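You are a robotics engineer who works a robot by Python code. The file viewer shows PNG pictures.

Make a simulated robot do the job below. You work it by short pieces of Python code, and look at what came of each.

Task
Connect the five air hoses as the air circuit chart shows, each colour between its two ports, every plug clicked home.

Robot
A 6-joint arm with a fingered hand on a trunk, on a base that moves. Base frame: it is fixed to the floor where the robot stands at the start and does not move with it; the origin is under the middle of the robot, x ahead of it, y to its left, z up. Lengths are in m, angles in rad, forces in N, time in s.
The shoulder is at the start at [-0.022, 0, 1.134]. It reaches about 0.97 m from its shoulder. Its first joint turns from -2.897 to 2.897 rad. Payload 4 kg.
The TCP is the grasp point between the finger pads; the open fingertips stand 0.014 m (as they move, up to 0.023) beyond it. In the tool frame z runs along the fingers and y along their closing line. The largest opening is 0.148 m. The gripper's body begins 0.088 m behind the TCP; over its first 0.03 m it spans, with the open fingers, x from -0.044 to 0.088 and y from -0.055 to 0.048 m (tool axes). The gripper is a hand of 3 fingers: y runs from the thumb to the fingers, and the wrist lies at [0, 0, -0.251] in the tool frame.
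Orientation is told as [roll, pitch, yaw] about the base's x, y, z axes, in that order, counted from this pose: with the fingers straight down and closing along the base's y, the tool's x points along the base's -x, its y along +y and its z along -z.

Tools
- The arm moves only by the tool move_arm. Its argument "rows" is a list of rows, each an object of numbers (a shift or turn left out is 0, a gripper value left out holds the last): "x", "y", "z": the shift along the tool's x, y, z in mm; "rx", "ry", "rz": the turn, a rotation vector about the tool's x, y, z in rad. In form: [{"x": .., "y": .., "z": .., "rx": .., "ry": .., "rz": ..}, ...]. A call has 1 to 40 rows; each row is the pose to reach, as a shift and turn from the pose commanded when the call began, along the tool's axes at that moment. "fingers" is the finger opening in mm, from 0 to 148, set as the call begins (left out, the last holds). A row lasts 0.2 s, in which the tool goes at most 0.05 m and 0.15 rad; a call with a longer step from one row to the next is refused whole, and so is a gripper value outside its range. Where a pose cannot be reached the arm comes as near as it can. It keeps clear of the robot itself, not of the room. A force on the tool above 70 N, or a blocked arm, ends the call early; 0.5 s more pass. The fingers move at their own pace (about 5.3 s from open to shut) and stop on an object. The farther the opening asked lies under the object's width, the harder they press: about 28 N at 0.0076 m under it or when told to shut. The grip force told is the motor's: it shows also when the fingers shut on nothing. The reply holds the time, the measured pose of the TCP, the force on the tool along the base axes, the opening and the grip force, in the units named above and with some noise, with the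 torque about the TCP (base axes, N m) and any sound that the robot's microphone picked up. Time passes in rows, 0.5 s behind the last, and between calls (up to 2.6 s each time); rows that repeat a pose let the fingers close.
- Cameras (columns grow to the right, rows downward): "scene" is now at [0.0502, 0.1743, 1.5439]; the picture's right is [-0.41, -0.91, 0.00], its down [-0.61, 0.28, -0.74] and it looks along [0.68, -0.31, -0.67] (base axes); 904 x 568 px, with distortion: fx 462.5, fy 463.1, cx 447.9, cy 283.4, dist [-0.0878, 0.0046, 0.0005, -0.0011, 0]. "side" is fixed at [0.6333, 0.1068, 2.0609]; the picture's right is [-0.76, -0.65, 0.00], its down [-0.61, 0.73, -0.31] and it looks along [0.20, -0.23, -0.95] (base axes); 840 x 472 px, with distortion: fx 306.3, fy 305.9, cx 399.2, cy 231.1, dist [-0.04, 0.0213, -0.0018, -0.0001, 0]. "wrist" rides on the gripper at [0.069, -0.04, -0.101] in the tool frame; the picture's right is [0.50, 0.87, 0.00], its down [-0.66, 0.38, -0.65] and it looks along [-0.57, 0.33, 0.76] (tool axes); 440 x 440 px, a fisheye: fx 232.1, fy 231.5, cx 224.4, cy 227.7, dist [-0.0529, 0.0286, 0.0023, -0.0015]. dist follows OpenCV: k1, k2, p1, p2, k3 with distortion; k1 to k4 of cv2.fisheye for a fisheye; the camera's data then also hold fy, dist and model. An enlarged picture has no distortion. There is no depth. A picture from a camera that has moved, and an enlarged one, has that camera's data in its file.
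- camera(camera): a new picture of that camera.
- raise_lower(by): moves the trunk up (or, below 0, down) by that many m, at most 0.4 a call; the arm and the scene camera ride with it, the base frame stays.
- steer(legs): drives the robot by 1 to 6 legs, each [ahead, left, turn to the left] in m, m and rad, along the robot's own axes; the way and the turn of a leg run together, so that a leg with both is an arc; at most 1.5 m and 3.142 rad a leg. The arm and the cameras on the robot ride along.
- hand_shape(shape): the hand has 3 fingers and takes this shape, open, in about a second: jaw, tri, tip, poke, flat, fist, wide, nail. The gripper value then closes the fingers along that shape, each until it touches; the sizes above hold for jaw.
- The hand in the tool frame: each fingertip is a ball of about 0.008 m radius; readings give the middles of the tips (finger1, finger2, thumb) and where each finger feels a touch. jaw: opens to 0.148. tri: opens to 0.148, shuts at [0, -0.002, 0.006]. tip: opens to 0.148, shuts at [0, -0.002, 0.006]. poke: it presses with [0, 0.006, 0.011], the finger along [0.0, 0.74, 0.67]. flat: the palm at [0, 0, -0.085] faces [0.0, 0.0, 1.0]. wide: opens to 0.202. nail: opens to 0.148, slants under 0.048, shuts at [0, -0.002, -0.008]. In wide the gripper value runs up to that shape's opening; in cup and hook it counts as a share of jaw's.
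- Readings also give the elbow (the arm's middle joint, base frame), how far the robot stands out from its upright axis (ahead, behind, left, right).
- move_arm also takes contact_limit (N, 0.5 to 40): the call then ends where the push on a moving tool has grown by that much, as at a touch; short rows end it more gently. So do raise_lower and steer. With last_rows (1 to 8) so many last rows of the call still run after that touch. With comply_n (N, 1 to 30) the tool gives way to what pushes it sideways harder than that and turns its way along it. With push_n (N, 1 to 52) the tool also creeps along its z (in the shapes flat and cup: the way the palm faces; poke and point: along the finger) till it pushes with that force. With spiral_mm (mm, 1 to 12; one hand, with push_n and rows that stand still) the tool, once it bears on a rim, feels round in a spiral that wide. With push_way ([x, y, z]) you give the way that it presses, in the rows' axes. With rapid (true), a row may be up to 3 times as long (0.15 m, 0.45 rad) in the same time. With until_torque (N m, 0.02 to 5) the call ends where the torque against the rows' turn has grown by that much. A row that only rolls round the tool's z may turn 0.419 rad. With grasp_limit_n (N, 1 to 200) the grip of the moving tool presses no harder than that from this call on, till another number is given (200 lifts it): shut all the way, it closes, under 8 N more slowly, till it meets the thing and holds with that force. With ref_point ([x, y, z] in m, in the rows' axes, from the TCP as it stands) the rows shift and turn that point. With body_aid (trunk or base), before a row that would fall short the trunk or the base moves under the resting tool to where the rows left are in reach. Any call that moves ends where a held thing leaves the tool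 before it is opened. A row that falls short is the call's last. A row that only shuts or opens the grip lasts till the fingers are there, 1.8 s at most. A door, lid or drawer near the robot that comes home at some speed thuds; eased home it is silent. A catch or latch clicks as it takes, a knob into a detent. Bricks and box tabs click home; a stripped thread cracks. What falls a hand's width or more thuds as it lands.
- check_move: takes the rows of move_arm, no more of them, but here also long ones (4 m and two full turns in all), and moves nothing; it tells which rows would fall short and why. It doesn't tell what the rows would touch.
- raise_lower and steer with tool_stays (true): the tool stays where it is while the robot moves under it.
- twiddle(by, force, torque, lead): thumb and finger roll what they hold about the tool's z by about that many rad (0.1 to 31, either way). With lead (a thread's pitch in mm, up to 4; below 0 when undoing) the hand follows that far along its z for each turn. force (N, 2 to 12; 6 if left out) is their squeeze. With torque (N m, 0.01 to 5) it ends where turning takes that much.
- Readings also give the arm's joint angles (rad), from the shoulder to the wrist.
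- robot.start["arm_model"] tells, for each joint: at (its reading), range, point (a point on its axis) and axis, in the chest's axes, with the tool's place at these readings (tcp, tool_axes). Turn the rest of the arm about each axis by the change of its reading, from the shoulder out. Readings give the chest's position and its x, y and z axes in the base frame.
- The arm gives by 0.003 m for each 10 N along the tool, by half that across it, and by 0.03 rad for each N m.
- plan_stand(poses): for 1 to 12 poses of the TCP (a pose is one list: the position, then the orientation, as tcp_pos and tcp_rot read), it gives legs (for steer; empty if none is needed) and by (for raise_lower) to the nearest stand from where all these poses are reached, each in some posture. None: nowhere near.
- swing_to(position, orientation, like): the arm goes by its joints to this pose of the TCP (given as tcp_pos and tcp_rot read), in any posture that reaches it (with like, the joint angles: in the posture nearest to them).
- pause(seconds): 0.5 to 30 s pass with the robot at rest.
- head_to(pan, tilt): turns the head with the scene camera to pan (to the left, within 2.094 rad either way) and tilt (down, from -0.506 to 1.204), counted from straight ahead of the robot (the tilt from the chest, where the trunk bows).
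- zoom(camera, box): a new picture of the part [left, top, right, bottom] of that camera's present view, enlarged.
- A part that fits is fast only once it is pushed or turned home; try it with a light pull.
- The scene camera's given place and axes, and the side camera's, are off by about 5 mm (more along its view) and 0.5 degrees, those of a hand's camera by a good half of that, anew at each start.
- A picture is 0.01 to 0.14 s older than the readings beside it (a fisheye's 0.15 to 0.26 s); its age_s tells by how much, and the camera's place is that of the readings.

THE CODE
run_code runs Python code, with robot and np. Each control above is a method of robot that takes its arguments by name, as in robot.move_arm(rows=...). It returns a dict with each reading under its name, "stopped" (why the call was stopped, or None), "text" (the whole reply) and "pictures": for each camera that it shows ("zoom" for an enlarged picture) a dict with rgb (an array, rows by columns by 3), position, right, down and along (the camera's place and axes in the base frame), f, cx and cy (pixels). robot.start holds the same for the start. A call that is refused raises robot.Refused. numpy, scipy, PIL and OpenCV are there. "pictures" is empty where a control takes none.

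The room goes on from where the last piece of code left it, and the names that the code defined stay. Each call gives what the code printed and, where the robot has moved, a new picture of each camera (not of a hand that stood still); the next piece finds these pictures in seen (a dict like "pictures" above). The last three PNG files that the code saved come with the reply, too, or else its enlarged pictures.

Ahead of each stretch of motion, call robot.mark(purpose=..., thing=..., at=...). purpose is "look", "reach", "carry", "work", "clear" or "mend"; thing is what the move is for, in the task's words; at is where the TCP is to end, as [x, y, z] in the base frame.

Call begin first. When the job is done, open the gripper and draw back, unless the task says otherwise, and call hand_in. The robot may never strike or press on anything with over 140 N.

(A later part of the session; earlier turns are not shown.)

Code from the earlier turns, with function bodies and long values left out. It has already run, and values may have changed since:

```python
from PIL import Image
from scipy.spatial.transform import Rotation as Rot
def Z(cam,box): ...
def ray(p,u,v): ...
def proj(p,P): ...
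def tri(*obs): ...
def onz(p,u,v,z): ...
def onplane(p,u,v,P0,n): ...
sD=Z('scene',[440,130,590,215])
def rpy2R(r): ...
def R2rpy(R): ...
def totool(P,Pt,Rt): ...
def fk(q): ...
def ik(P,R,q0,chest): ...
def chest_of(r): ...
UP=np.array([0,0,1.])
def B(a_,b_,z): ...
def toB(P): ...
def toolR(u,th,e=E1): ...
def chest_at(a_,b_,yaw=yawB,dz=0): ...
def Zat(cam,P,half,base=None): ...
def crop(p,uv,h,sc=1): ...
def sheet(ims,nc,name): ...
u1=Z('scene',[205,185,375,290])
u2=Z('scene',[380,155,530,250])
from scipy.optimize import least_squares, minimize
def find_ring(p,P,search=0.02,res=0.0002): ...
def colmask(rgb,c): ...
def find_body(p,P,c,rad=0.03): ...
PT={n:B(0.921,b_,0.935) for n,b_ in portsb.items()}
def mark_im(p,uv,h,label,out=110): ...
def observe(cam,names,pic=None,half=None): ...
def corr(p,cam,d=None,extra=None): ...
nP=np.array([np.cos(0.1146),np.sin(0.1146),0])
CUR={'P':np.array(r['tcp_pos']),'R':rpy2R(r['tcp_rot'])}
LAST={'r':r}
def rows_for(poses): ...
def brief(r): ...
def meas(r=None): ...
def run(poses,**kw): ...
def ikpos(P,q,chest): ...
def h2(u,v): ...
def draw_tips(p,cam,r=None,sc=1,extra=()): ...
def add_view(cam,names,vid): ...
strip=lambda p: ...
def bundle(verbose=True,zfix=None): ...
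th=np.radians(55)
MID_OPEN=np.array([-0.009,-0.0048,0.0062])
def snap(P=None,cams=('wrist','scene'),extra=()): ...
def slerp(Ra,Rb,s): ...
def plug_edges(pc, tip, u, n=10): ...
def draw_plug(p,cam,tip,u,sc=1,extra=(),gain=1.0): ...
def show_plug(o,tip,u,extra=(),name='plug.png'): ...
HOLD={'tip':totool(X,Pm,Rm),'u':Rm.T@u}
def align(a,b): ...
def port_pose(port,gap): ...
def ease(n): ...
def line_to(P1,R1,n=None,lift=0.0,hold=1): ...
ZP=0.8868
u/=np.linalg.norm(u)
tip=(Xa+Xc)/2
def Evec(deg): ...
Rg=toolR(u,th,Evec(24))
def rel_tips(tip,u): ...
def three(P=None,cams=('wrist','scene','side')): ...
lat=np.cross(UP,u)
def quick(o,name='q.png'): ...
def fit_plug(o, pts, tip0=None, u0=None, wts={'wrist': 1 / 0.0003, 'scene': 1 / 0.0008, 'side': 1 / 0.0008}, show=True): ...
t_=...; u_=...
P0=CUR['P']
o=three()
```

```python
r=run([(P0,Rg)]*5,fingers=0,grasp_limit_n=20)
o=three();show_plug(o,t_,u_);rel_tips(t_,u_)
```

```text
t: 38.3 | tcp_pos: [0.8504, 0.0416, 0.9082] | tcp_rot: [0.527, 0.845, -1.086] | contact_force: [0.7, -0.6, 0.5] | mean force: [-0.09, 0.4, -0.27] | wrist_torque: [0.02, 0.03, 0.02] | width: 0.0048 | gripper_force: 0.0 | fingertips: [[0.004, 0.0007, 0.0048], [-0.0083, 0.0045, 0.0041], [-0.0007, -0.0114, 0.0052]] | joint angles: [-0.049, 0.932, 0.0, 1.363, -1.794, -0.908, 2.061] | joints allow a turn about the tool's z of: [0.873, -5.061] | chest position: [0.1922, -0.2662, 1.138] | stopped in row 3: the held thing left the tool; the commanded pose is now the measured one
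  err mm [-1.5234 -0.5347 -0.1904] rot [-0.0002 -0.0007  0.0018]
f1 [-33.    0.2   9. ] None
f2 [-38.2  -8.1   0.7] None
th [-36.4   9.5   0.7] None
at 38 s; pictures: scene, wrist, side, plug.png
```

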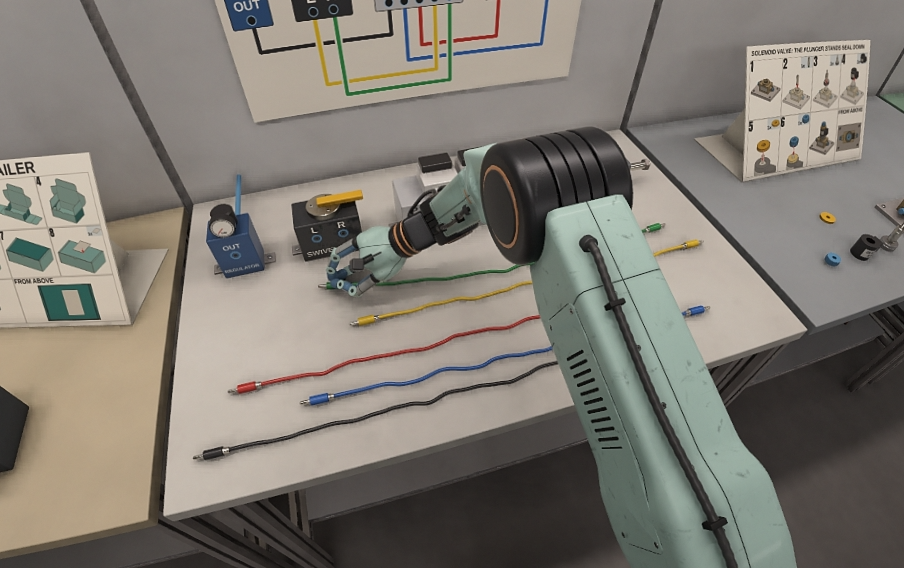

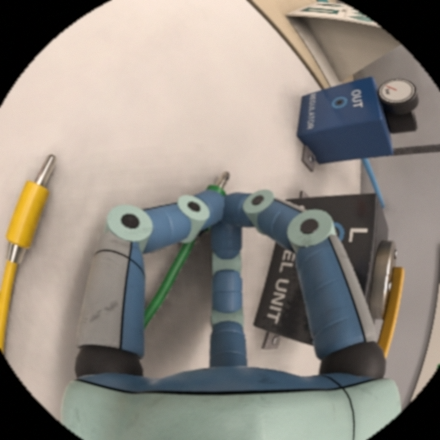

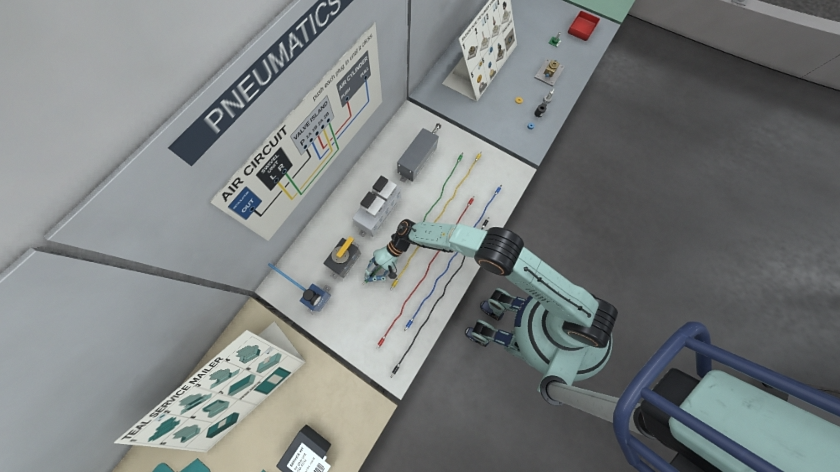

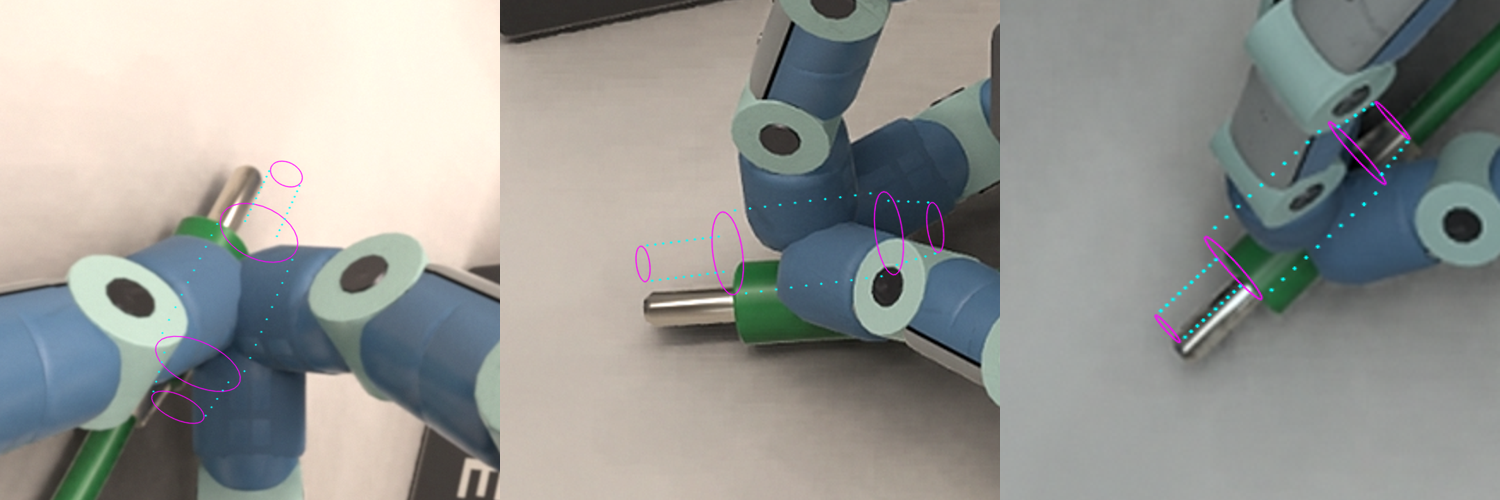

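```python
quick(o)
```

```text
at 38 s; pictures: w.png, s.png, sd.png
```

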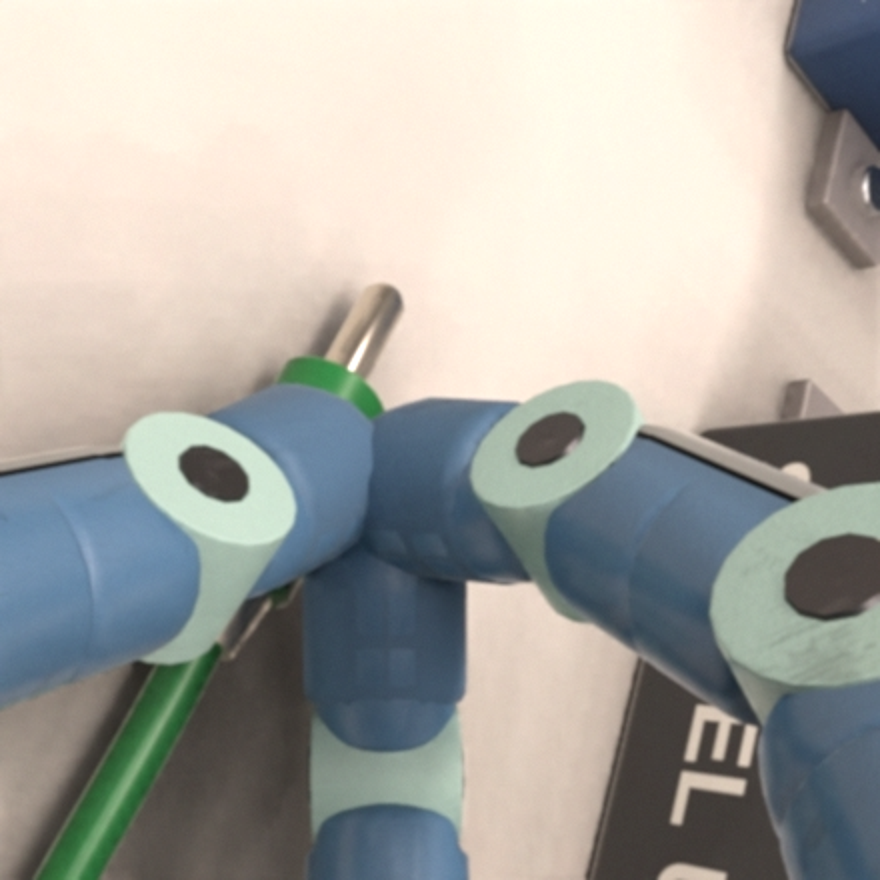

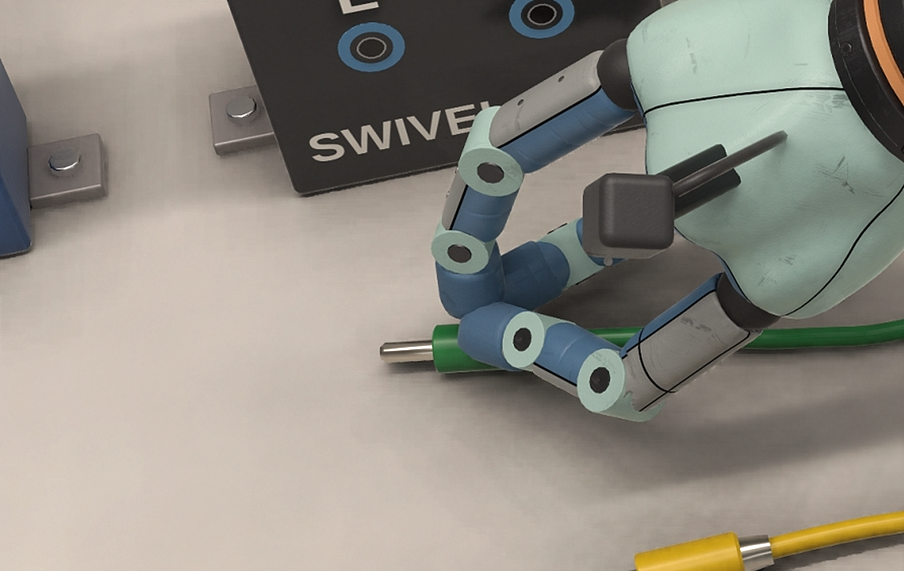

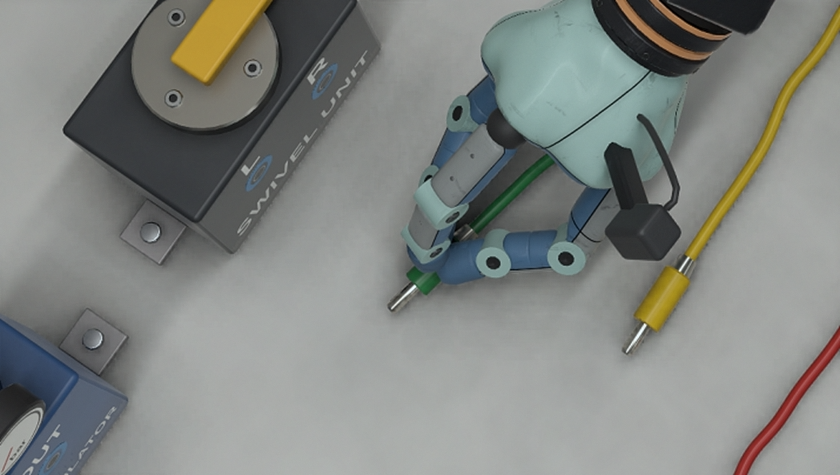

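```python
sc_,dc=corr(o['scene'],'scene'),corr(o['side'],'side')
Xa=onz(sc_,380,352,ZP);Xb=onz(sc_,600,338,ZP);Xc=onz(dc,390,308,ZP);Xd=onz(dc,470,230,ZP)
u=(Xa-Xb)/np.linalg.norm(Xa-Xb)+(Xc-Xd)/np.linalg.norm(Xc-Xd);u/=np.linalg.norm(u);tip=(Xa+Xc)/2;print(toB(Xa),toB(Xc),toB(u))
EG=Evec(24)
def grasp_pose(tip,u):
    Rg=toolR(u,th,EG);T=tip-(0.016+0.0205)*u;T[2]=0.8820
    return T-Rg@MID_OPEN,Rg
Pg,Rg=grasp_pose(tip,u)
robot.mark(purpose='mend',thing='green hose',at=Pg.tolist())
r=run([(Pg+h*UP,Rg) for h in (0.014,0.014,0.013,0.011,0.008,0.004,0.001,0)],fingers=25)
rel_tips(tip,u)
def close_on(Pg,Rg,n=5):
    return run([(Pg-UP*h,Rg) for h in [0.001]+[0.002]*n],fingers=0,grasp_limit_n=7)
r=close_on(Pg,Rg)
rel_tips(tip,u)
o=three();show_plug(o,tip,u)
```

```text
[ 0.8556 -0.0225  0.8868] [ 0.8556 -0.0232  0.8868] [0.2062 0.9785 0.    ]
t: 40.4 | tcp_pos: [0.851, 0.0428, 0.899] | tcp_rot: [0.535, 0.846, -0.995] | contact_force: [-0.8, -0.1, 12.0] | wrist_torque: [-0.04, -0.07, 0.02] | width: 0.0243 | gripper_force: 0.1 | fingertips: [[0.0178, 0.0101, 0.0063], [-0.0141, 0.011, 0.0052], [0.0001, -0.0183, 0.0056]] | touch: [-, [-0.036, 0.0173, -0.004], [-0.0044, -0.0208, 0.0155]] | joint angles: [-0.044, 0.991, 0.0, 1.267, -1.871, -0.976, 2.082] | joints allow a turn about the tool's z of: [0.873, -5.061] | chest position: [0.1909, -0.2652, 1.1362]
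  err mm [ 1.1362 -0.5486  5.1096] rot [ 0.0035 -0.0046 -0.0022]
f1 [-19.3  -3.9  25.3] None
f2 [-36.6 -17.8   2.4] [-54.1 -32.4  -6.6]
th [-35.6  14.8   2.9] [-30.4  15.2  -7. ]
t: 42.8 | tcp_pos: [0.8521, 0.0435, 0.896] | tcp_rot: [0.536, 0.847, -0.993] | contact_force: [1.2, 0.5, 8.0] | mean force: [0.72, 0.64, 8.21] | wrist_torque: [0.08, -0.03, -0.04] | width: 0.0126 | gripper_force: 6.5 | fingertips: [[0.0075, 0.0044, 0.0059], [-0.0088, 0.0094, 0.0052], [-0.0003, -0.0129, 0.0051]] | touch: [[0.0051, 0.0021, 0.0128], [-0.008, 0.004, 0.0053], [-0.0034, -0.01, 0.0063]] | joint angles: [-0.044, 0.995, 0.0, 1.267, -1.866, -0.977, 2.075] | joints allow a turn about the tool's z of: [0.873, -5.061] | chest position: [0.1914, -0.2652, 1.1362]
  err mm [2.3115 0.0158 4.1096] rot [ 0.0047 -0.0046 -0.0009]
f1 [-25.5  -3.9  12.9] [-21.6  -2.9   6.4]
f2 [-33.4 -15.2   2.8] [-34.1  -9.9   1.5]
th [-34.2   8.6   1.7] [-34.1   4.7  -0.3]
at 43 s; pictures: scene, wrist, side, plug.png
```

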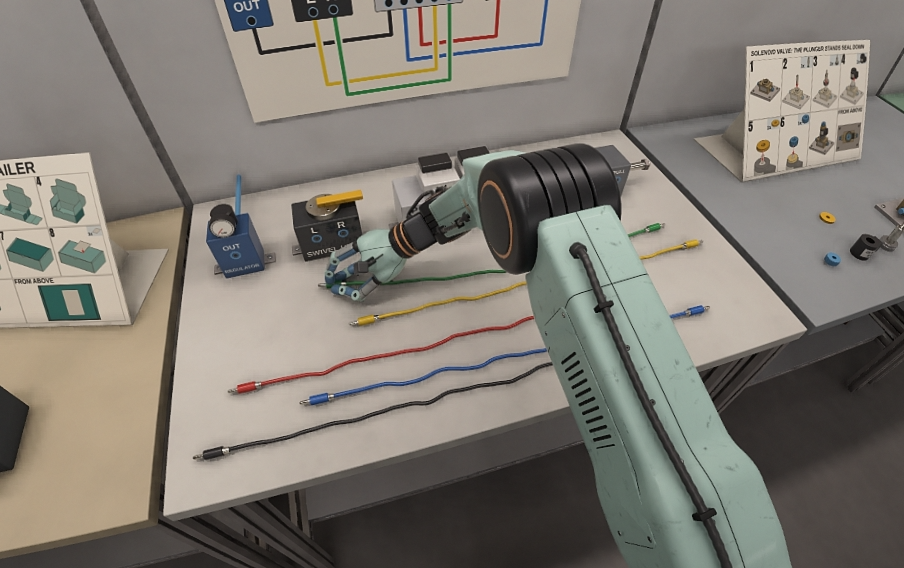

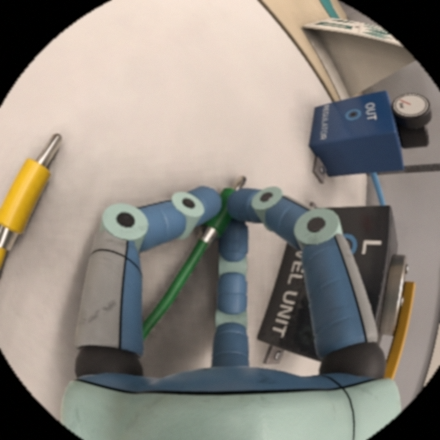

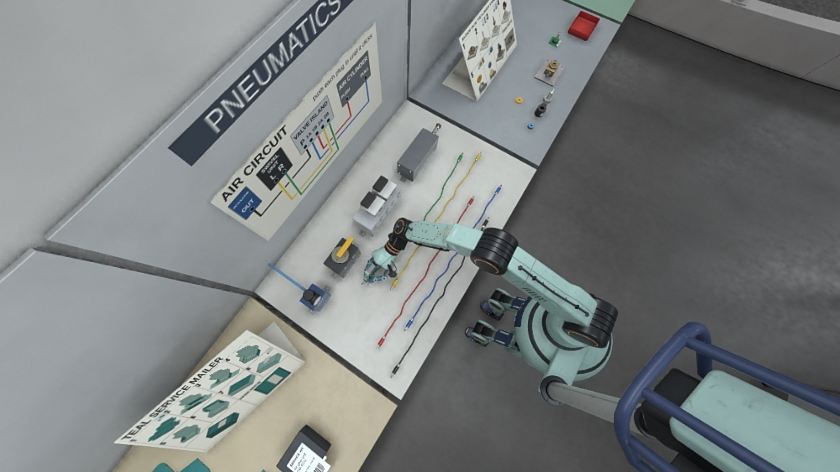

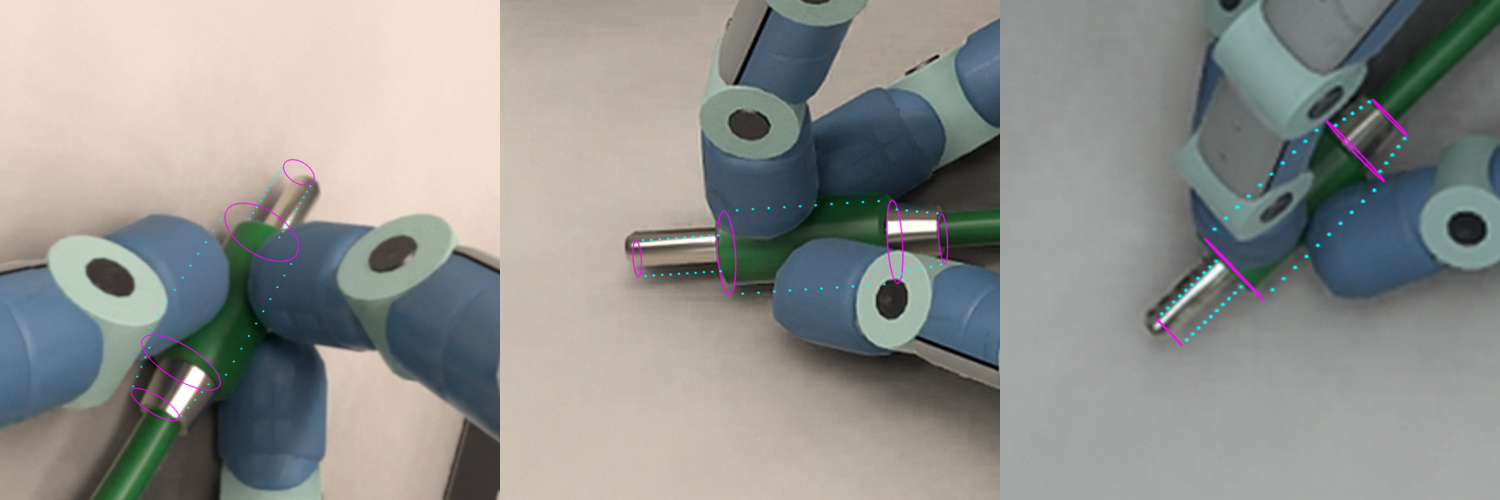

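```python
HOLD={'tip':np.array([0.0095,0.0035,0.0365]),'u':np.array([0.44,0.2,0.875])};HOLD['u']/=np.linalg.norm(HOLD['u'])
HOLD0=dict(HOLD)
def port_pose(port,gap):
    R=toolR(nP,th,EG);R=align(R@HOLD['u'],nP)@R
    return PT[port]-gap*nP-R@HOLD['tip'],R
P1,R1=port_pose('R',0.012)
robot.mark(purpose='carry',thing='green hose',at=P1.tolist())
P0,R_0=CUR['P'],CUR['R']
poses=[(P0+UP*h,R_0) for h in (0.003,0.008,0.015)]
Pa=P0+0.018*UP
for s_ in ease(18):
    P=Pa+(P1-Pa)*s_; P[2]=Pa[2]+(P1[2]-Pa[2])*s_**1.5; poses.append((P,slerp(R_0,R1,s_)))
poses+=[(P1,R1)]*2
r=run(poses)
o=three();quick(o)
```

```text
t: 44.1 | tcp_pos: [0.8538, 0.0424, 0.9086] | tcp_rot: [0.537, 0.854, -1.091] | contact_force: [0.4, 0.6, -0.5] | wrist_torque: [0.0, 0.01, -0.01] | width: 0.0009 | gripper_force: 0.0 | fingertips: [[0.0047, 0.002, 0.0051], [-0.0097, 0.0057, 0.0064], [0.0005, -0.0102, 0.0058]] | joint angles: [-0.047, 0.932, 0.0, 1.368, -1.773, -0.906, 2.053] | joints allow a turn about the tool's z of: [0.873, -5.061] | chest position: [0.1928, -0.2661, 1.1384] | stopped in row 6: the held thing left the tool; the commanded pose is now the measured one
  err mm [-29.5365  29.7136 -34.5063] rot [-0.0696  0.0743  1.263 ]
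at 44 s; pictures: scene, wrist, side, w.png, s.png, sd.png
```

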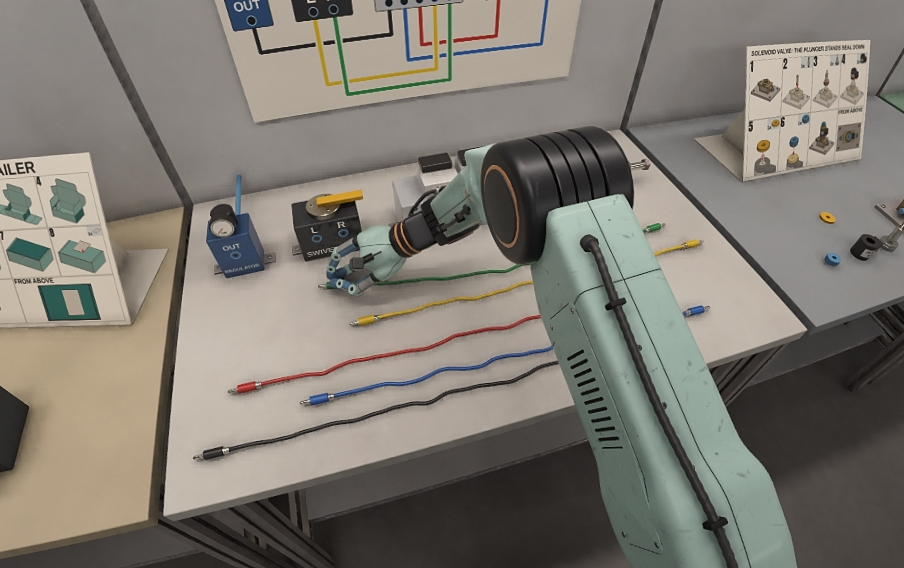

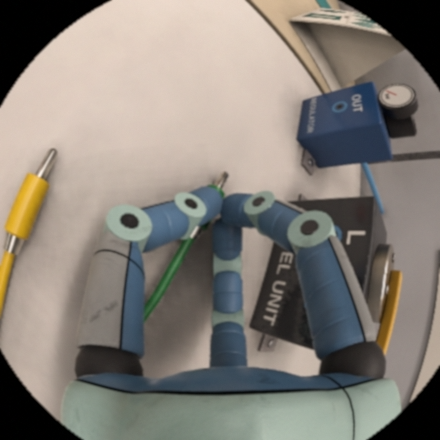

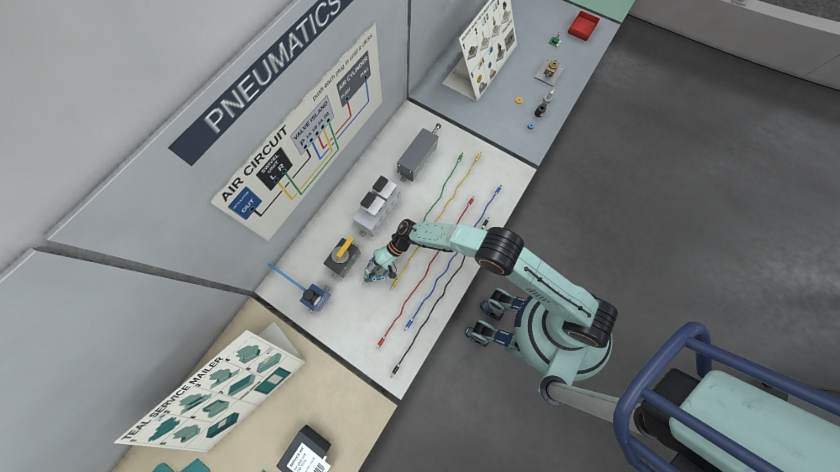

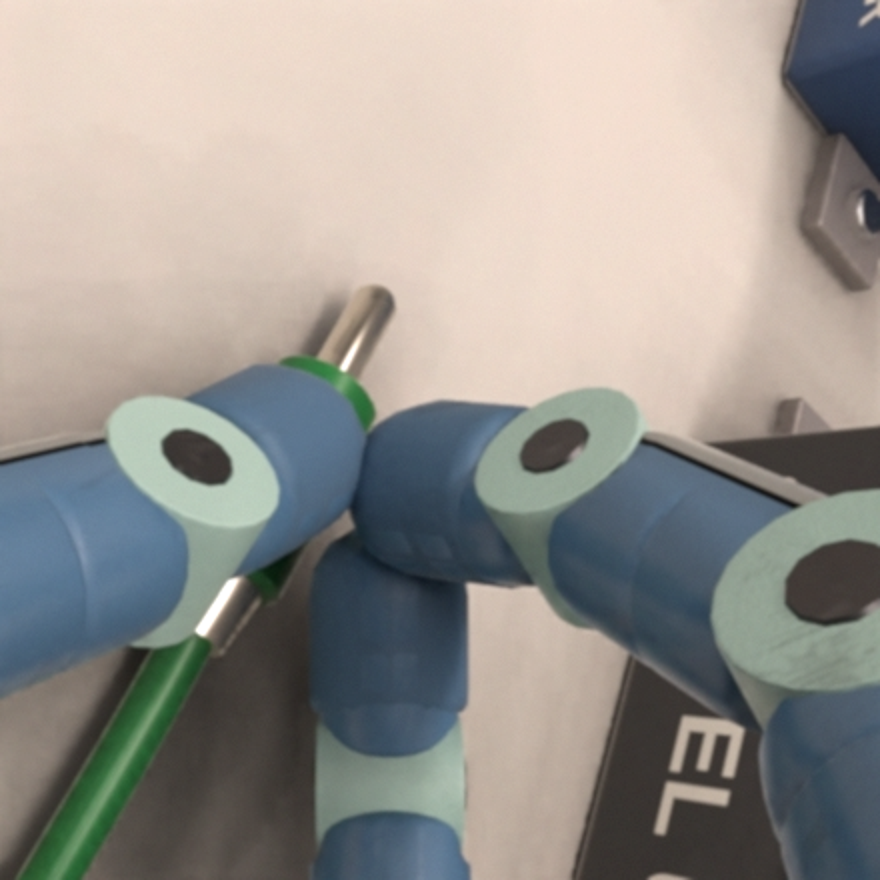

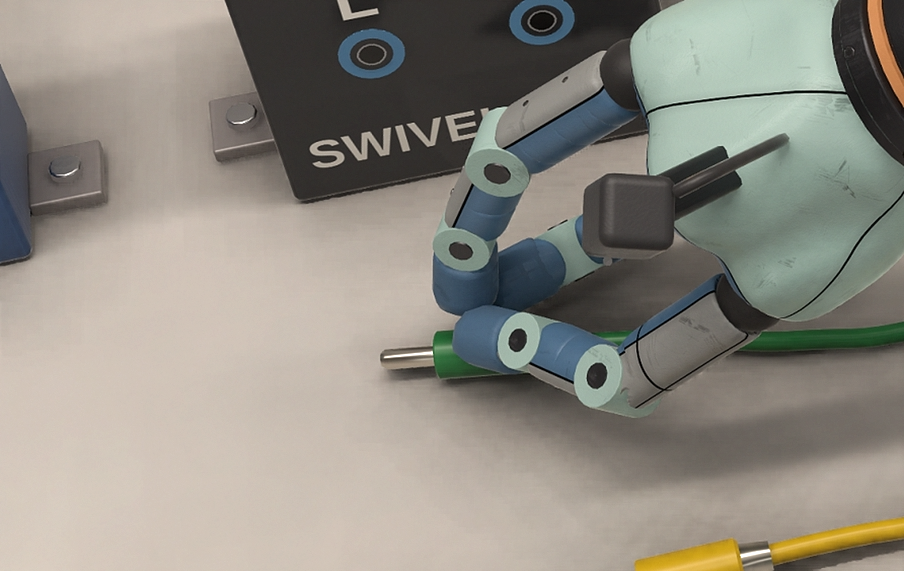

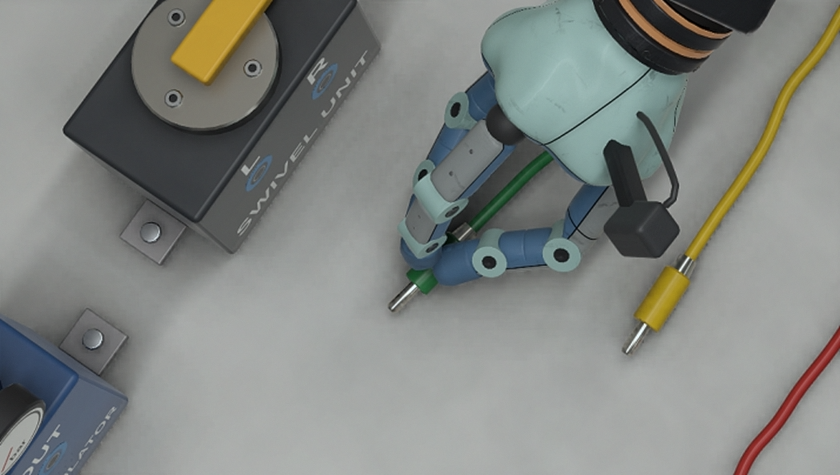

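```python
for nm,p,uvs,port in [('swivel',u1,[(482,243),(817,178)],'R'),('reg',u1,[(14,312),(240,268),(98,200)],'OUT'),('valve',u2,[(133,317),(752,197)],'2A'),('cyl',sD,[(370,277),(722,171)],'PUSH')]:
    print(nm,[toB(onplane(corr(p,'scene'),*uv,PT[port],nP)-PT[port])*1000 for uv in uvs])
sc_,dc=corr(o['scene'],'scene'),corr(o['side'],'side')
Xa=onz(sc_,381,359,ZP);Xb=onz(sc_,800,338,ZP);Xc=onz(dc,390,308,ZP);Xd=onz(dc,468,229,ZP)
u=(Xa-Xb)/np.linalg.norm(Xa-Xb)+(Xc-Xd)/np.linalg.norm(Xc-Xd);u/=np.linalg.norm(u);tip=(Xa+Xc)/2;print(toB(Xa),toB(Xc),toB(u))
def toolA(u,thd,rolld):
    R=toolR(u,np.radians(thd),Evec(0))
    return Rot.from_rotvec(-np.array(u)*np.radians(rolld)).as_matrix()@R
Rg=toolA(u,12,7)
F=np.stack([u,np.cross(UP,u),UP],1)
for rr_ in (16,22):
    print([(F.T@Rg@np.array(v)).round(1) for v in ([0.866*rr_,rr_/2,6],[-0.866*rr_,rr_/2,6],[0,-rr_,6])])
ch=chest_of(LAST['r']);q=np.array(LAST['r']['joint angles'])
for s_ in np.linspace(0,1,5):
    q,er=ik(tip-0.036*u+0.01*UP,slerp(CUR['R'],Rg,s_),q,ch);print(q.round(2),er)
R1=toolA(nP,12,7)
for s_ in np.linspace(0,1,5):
    q,er=ik(PT['R']-0.04*nP,slerp(Rg,R1,s_),q,ch);print(q.round(2),er)
```

```text
swivel [array([ 0.3683, 83.6993, 35.2663]), array([ -0.1514, -34.4051,  35.6588])]
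reg [array([ 0.1549, 35.2011, 43.8682]), array([ -0.1677, -38.1126,  44.3253]), array([-0.0269, -6.1028, 83.2099])]
valve [array([  0.6362, 144.5947,  34.887 ]), array([ -0.2796, -63.5476,  35.485 ])]
cyl [array([ 0.1203, 27.3408, 34.4276]), array([  -0.7532, -171.1814,   33.8417])]
[ 0.8554 -0.0229  0.8868] [ 0.8556 -0.0232  0.8868] [0.2053 0.9787 0.    ]
[array([14.8, -8.3, -2. ]), array([-12.3,  -9. ,  -7.7]), array([ 1.2, 15.2, -7.8])]
[array([ 19.9, -11.2,  -0.6]), array([-17.4, -12.1,  -8.4]), array([ 1.2, 21.1, -8.5])]
[-0.05  0.95  0.    1.38 -1.75 -0.9   2.02] 1.4088514858580644e-07
[-0.1   0.88  0.    1.4  -1.94 -0.73  2.27] 3.9618204295457134e-07
[-0.16  0.85  0.    1.37 -2.26 -0.63  2.67] 3.4061620470539264e-05
[-0.23  0.85  0.    1.29 -2.67 -0.64  3.14] 1.8258176454589941e-06
[-0.29  0.89  0.    1.15 -3.01 -0.78  3.54] 7.311090442348872e-05
[-0.23  0.95  0.    0.91 -3.01 -0.97  3.5 ] 0.0001774840377948082
[-0.26  0.92  0.    0.97 -3.11 -0.89  3.91] 2.2426610022241547e-05
[-0.29  0.92  0.    0.98 -3.23 -0.88  4.35] 6.548043196274856e-05
[-0.32  0.94  0.    0.93 -3.33 -0.94  4.77] 2.9672520859983944e-05
[-0.34  1.    0.    0.83 -3.4  -1.06  5.15] 1.446125583781406e-05
at 44 s; pictures: none, as the robot has not moved
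```

```python
THA,ROLL=22,11
Rg=toolA(u,THA,ROLL)
for rr_ in (16,20.4):
    print([(F.T@Rg@np.array(v)).round(1) for v in ([0.866*rr_,rr_/2,6],[-0.866*rr_,rr_/2,6],[0,-rr_,6])])
def graspA(tip,u,s_th=0.021,thd=22,roll=11,z=0.8865):
    Rg=toolA(u,thd,roll);lat=np.cross(UP,u)
    thb=Rg@np.array([0,-0.016,0.006]);f2=Rg@np.array([-0.866*0.016,0.008,0.006])
    P=tip-(0.016+s_th+thb@u)*u-((thb+f2)@lat/2)*lat;P[2]=z-(thb[2]+f2[2])/2
    return P,Rg
Pg,Rg=graspA(tip,u)
q0=np.array(LAST['r']['joint angles'])
qa=q0.copy();qa[4:]=[-1.2,-0.35,1.55]
Pa=B(0.83,-0.06,0.985);qa,Ra=ikpos(Pa,qa,ch)
qb,er=ik(Pg+0.05*UP,Rg,[-0.2,0.8,0,1.2,0.3,0.7,0.2],ch);print(qa,qb,er)
for s_ in np.linspace(0,1,7):print(toB(ch[0]+ch[1]@fk(qa+(qb-qa)*s_)[0]))
print(np.linalg.norm(Rot.from_matrix(CUR['R'].T@Ra).as_rotvec()),np.linalg.norm(Rot.from_matrix(Rg.T@Ra).as_rotvec()))
```

```text
[array([15.1, -7.9,  1.2]), array([-10.6,  -9.9,  -9. ]), array([ 2.2, 14.6, -8.5])]
[array([18.6, -9.8,  3. ]), array([-14.1, -12.3, -10. ]), array([ 2.2, 19. , -9.4])]
[-0.217   0.5614  0.      1.8049 -1.2    -0.35    1.55  ] [-0.2361  0.756   0.      1.3215  0.4027  0.6479  0.1135] 1.6426873832005536e-05
[ 0.83  -0.06   0.985]
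[ 0.8702 -0.0931  0.9844]
[ 0.8896 -0.1211  0.9765]
[ 0.8917 -0.1354  0.9632]
[ 0.8818 -0.1306  0.9492]
[ 0.866  -0.1051  0.941 ]
[ 0.8497 -0.0619  0.9453]
0.4771189668175361 0.47862445105580415
at 44 s; pictures: none, as the robot has not moved
```

```python
qa=q0.copy();qa[4:]=[-1.1,-0.3,1.45]
Pa=B(0.83,-0.06,0.965);qa,Ra=ikpos(Pa,qa,ch)
qb=qa.copy();qb[4:]=[-0.5,0.3,0.9]
Pb=B(0.835,-0.06,0.96);qb,Rb=ikpos(Pb,qb,ch)
path=np.array([toB(ch[0]+ch[1]@fk(qa+(qb-qa)*s_)[0]) for s_ in np.linspace(0,1,7)]);print(path.max(0),path.min(0))
assert path[:,0].max()<0.865 and path[:,2].min()>0.94
robot.mark(purpose='mend',thing='green hose',at=Pg.tolist())
r=run(line_to(Pa,Ra,hold=0),fingers=27)
def swing(P,R,q):
    r=robot.swing_to(position=P.tolist(),orientation=R2rpy(R).tolist(),like=list(map(float,q))); LAST['r']=r; brief(r)
    CUR['P'],CUR['R']=(P,R) if not r['stopped'] else meas(r)
    return r
r=swing(Pb,Rb,qb)
r=run(line_to(Pg+0.026*UP,Rg,hold=0)+[(Pg+h*UP,Rg) for h in (0.019,0.013,0.008,0.005,0.004,0.004)])
rel_tips(tip,u)
o=three();show_plug(o,tip,u)
```

```text
[ 0.8525 -0.06    0.9663] [ 0.83 -0.07  0.96]
t: 45.6 | tcp_pos: [0.8309, 0.0379, 0.9665] | tcp_rot: [0.691, 0.469, -1.319] | contact_force: [0.1, 0.1, -0.4] | wrist_torque: [-0.02, -0.01, -0.02] | width: 0.0265 | gripper_force: 0.1 | fingertips: [[0.0185, 0.0111, 0.0067], [-0.0181, 0.0101, 0.0053], [-0.0004, -0.0216, 0.0047]] | joint angles: [-0.236, 0.588, 0.0, 1.799, -1.115, -0.295, 1.466] | joints allow a turn about the tool's z of: [1.571, -4.538] | chest position: [0.1931, -0.2661, 1.1384]
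  err mm [-0.4768 -1.0119  1.5   ] rot [-0.0018  0.0025 -0.003 ]
t: 47.0 | tcp_pos: [0.8361, 0.0398, 0.9608] | tcp_rot: [0.531, 0.142, -1.504] | contact_force: [-0.9, -1.2, -1.0] | wrist_torque: [0.02, 0.0, -0.04] | width: 0.0269 | gripper_force: 0.0 | fingertips: [[0.0185, 0.0111, 0.0067], [-0.0181, 0.0101, 0.0053], [-0.0004, -0.0216, 0.0047]] | joint angles: [-0.377, 0.623, 0.0, 1.599, -0.485, 0.298, 0.883] | chest position: [0.1929, -0.2663, 1.1384]
t: 49.0 | tcp_pos: [0.851, 0.0394, 0.8999] | tcp_rot: [0.21, 0.379, -1.58] | contact_force: [-0.5, -0.3, 1.0] | wrist_torque: [-0.01, -0.01, -0.04] | width: 0.027 | gripper_force: 0.1 | fingertips: [[0.0185, 0.0111, 0.0067], [-0.0179, 0.0107, 0.006], [-0.0004, -0.0216, 0.0047]] | touch: [-, [-0.0193, 0.0063, 0.0153], [-0.0057, -0.0227, 0.0146]] | joint angles: [-0.234, 0.826, 0.0, 1.33, 0.452, 0.572, 0.051] | joints allow a turn about the tool's z of: [2.967, -2.967] | chest position: [0.1929, -0.2662, 1.1384]
  err mm [-0.0964  0.0058  0.6283] rot [ 0.0024 -0.0031  0.0004]
f1 [-19.6 -13.   16. ] None
f2 [-53.6 -15.2   3.1] [-51.4 -12.6  -6.7]
th [-37.9  18.    4.5] [-39.   17.   -6.7]
at 49 s; pictures: scene, wrist, side, plug.png
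```

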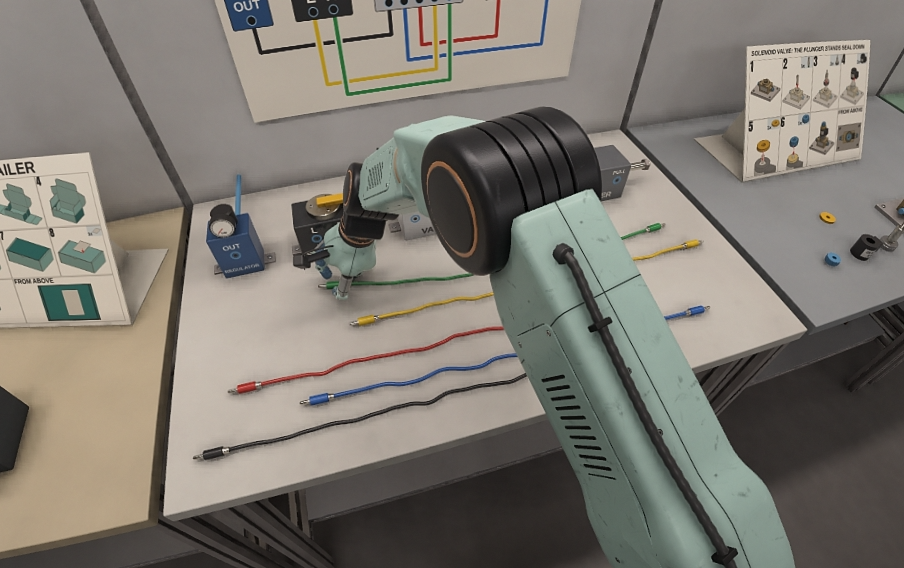

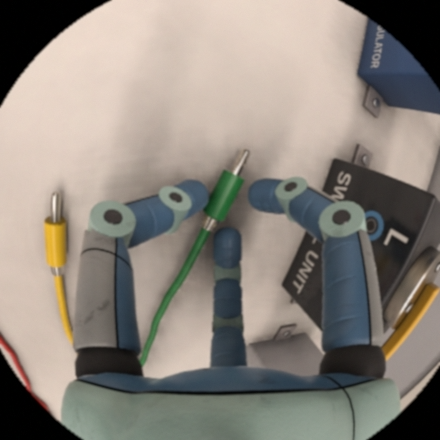

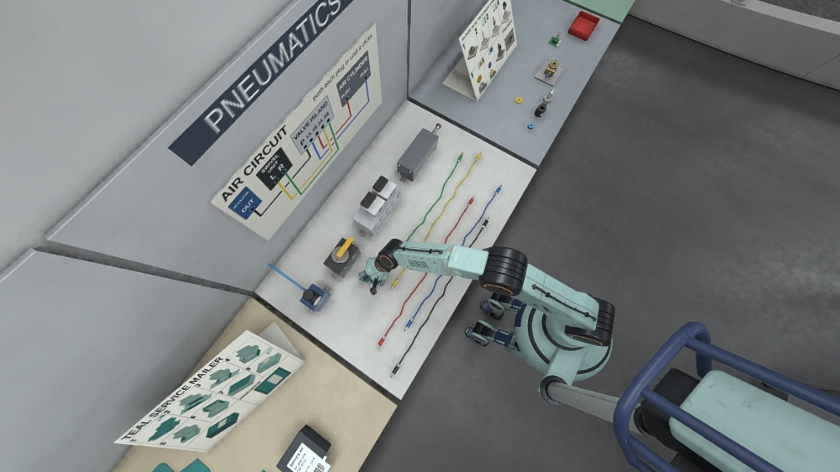

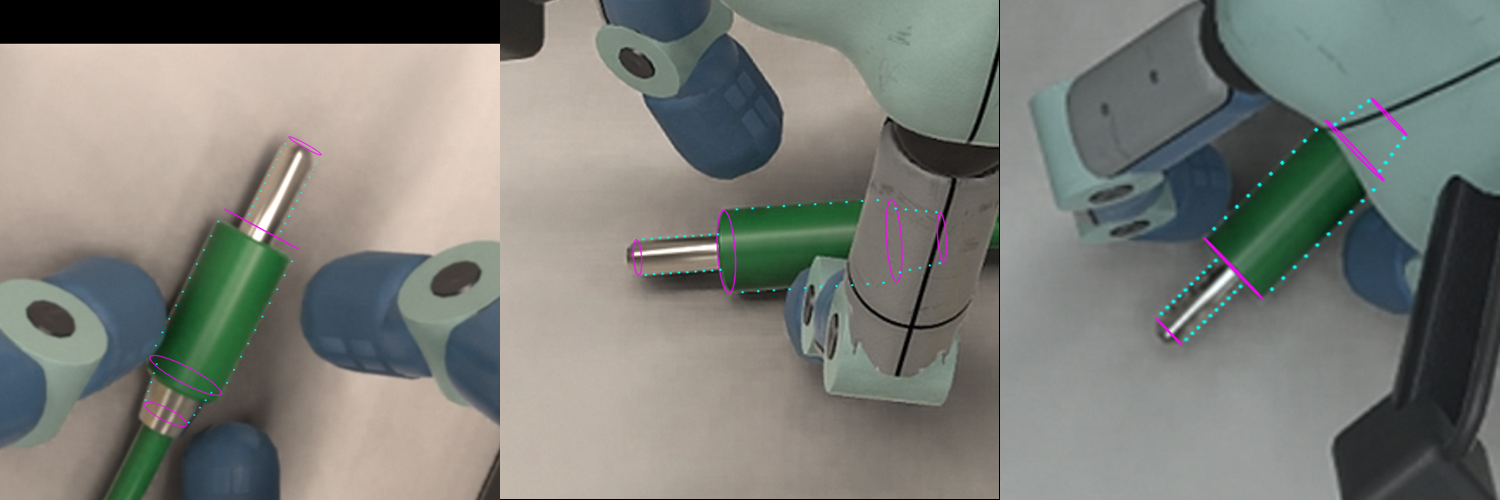

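```python
r=run([(Pg+UP*h,Rg) for h in (0.001,0,-0.001,-0.001,-0.001,-0.001)],fingers=0,grasp_limit_n=7)
rel_tips(tip,u)
o=three();show_plug(o,tip,u)
```

```text
t: 50.3 | tcp_pos: [0.8505, 0.0394, 0.8976] | tcp_rot: [0.212, 0.38, -1.582] | contact_force: [-0.6, -0.9, 7.0] | mean force: [-0.94, -0.91, 6.2] | wrist_torque: [0.04, 0.08, 0.03] | width: 0.0159 | gripper_force: 7.5 | fingertips: [[0.0094, 0.0081, 0.004], [-0.0104, 0.0076, 0.0056], [0.0011, -0.0133, 0.0053]] | touch: [[0.0102, 0.0032, 0.0137], [-0.0091, 0.002, 0.007], [-0.0011, -0.0123, 0.0109]] | joint angles: [-0.234, 0.831, 0.0, 1.33, 0.457, 0.569, 0.047] | joints allow a turn about the tool's z of: [2.967, -2.967] | chest position: [0.1924, -0.2665, 1.1384]
  err mm [-0.5929  0.0652  3.3283] rot [ 0.0034 -0.005  -0.0023]
f1 [-29.1  -9.8  12.2] [-24.7  -6.7   2.8]
f2 [-46.8 -11.    3.3] [-45.1  -5.7   1.5]
th [-36.2  10.4   3.8] [-36.2   8.2  -1.9]
at 50 s; pictures: scene, wrist, side, plug.png
```

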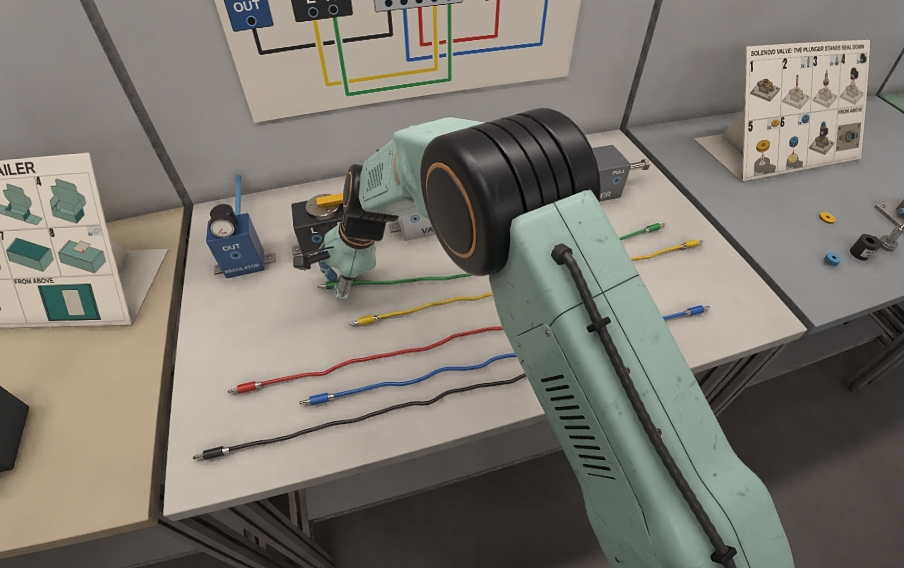

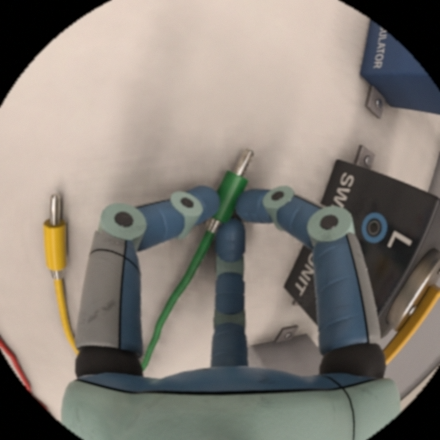

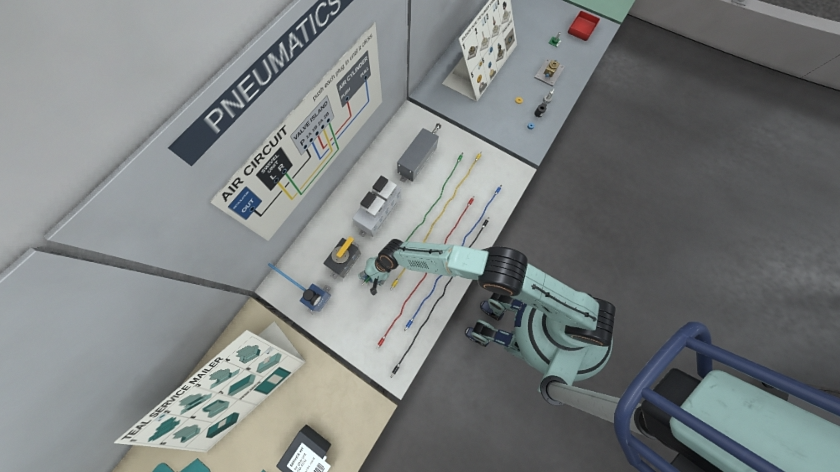

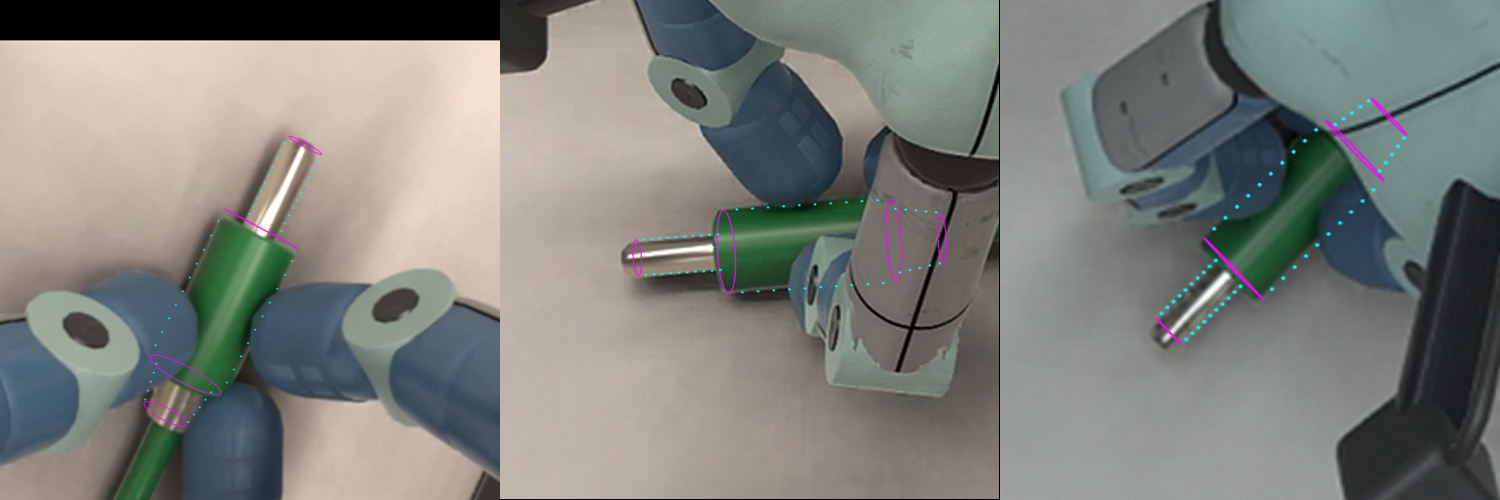

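```python
r=run([(Pg+UP*h,Rg) for h in (0.001,0.004,0.009,0.015,0.015,0.015,0.015)])
def three(P=None,cams=('wrist','scene','side')):
    Pm,Rm=meas();P=Pm if P is None else P;o={}
    if 'wrist' in cams:o['wrist']=Z('wrist',[160,110,310,260])
    if 'scene' in cams:o['scene']=Zat('scene',P,70)
    if 'side' in cams:o['side']=Zat('side',P,50)
    return o
o=three();quick(o)
```

```text
t: 51.6 | tcp_pos: [0.852, 0.0399, 0.9107] | tcp_rot: [0.212, 0.379, -1.58] | contact_force: [0.0, -0.4, 0.0] | mean force: [-0.41, -0.26, -0.21] | wrist_torque: [-0.01, -0.01, 0.0] | width: 0.0026 | gripper_force: 0.1 | fingertips: [[0.0089, 0.0045, 0.0058], [-0.0084, 0.0055, 0.0057], [0.0002, -0.0085, 0.0064]] | joint angles: [-0.236, 0.808, 0.0, 1.328, 0.438, 0.588, 0.068] | joints allow a turn about the tool's z of: [2.967, -2.967] | chest position: [0.193, -0.2661, 1.1384] | stopped in row 6: the held thing left the tool; the commanded pose is now the measured one
  err mm [0.9559 0.3836 0.4283] rot [ 0.0024 -0.005  -0.0003]
at 52 s; pictures: scene, wrist, side, w.png, s.png, sd.png
```

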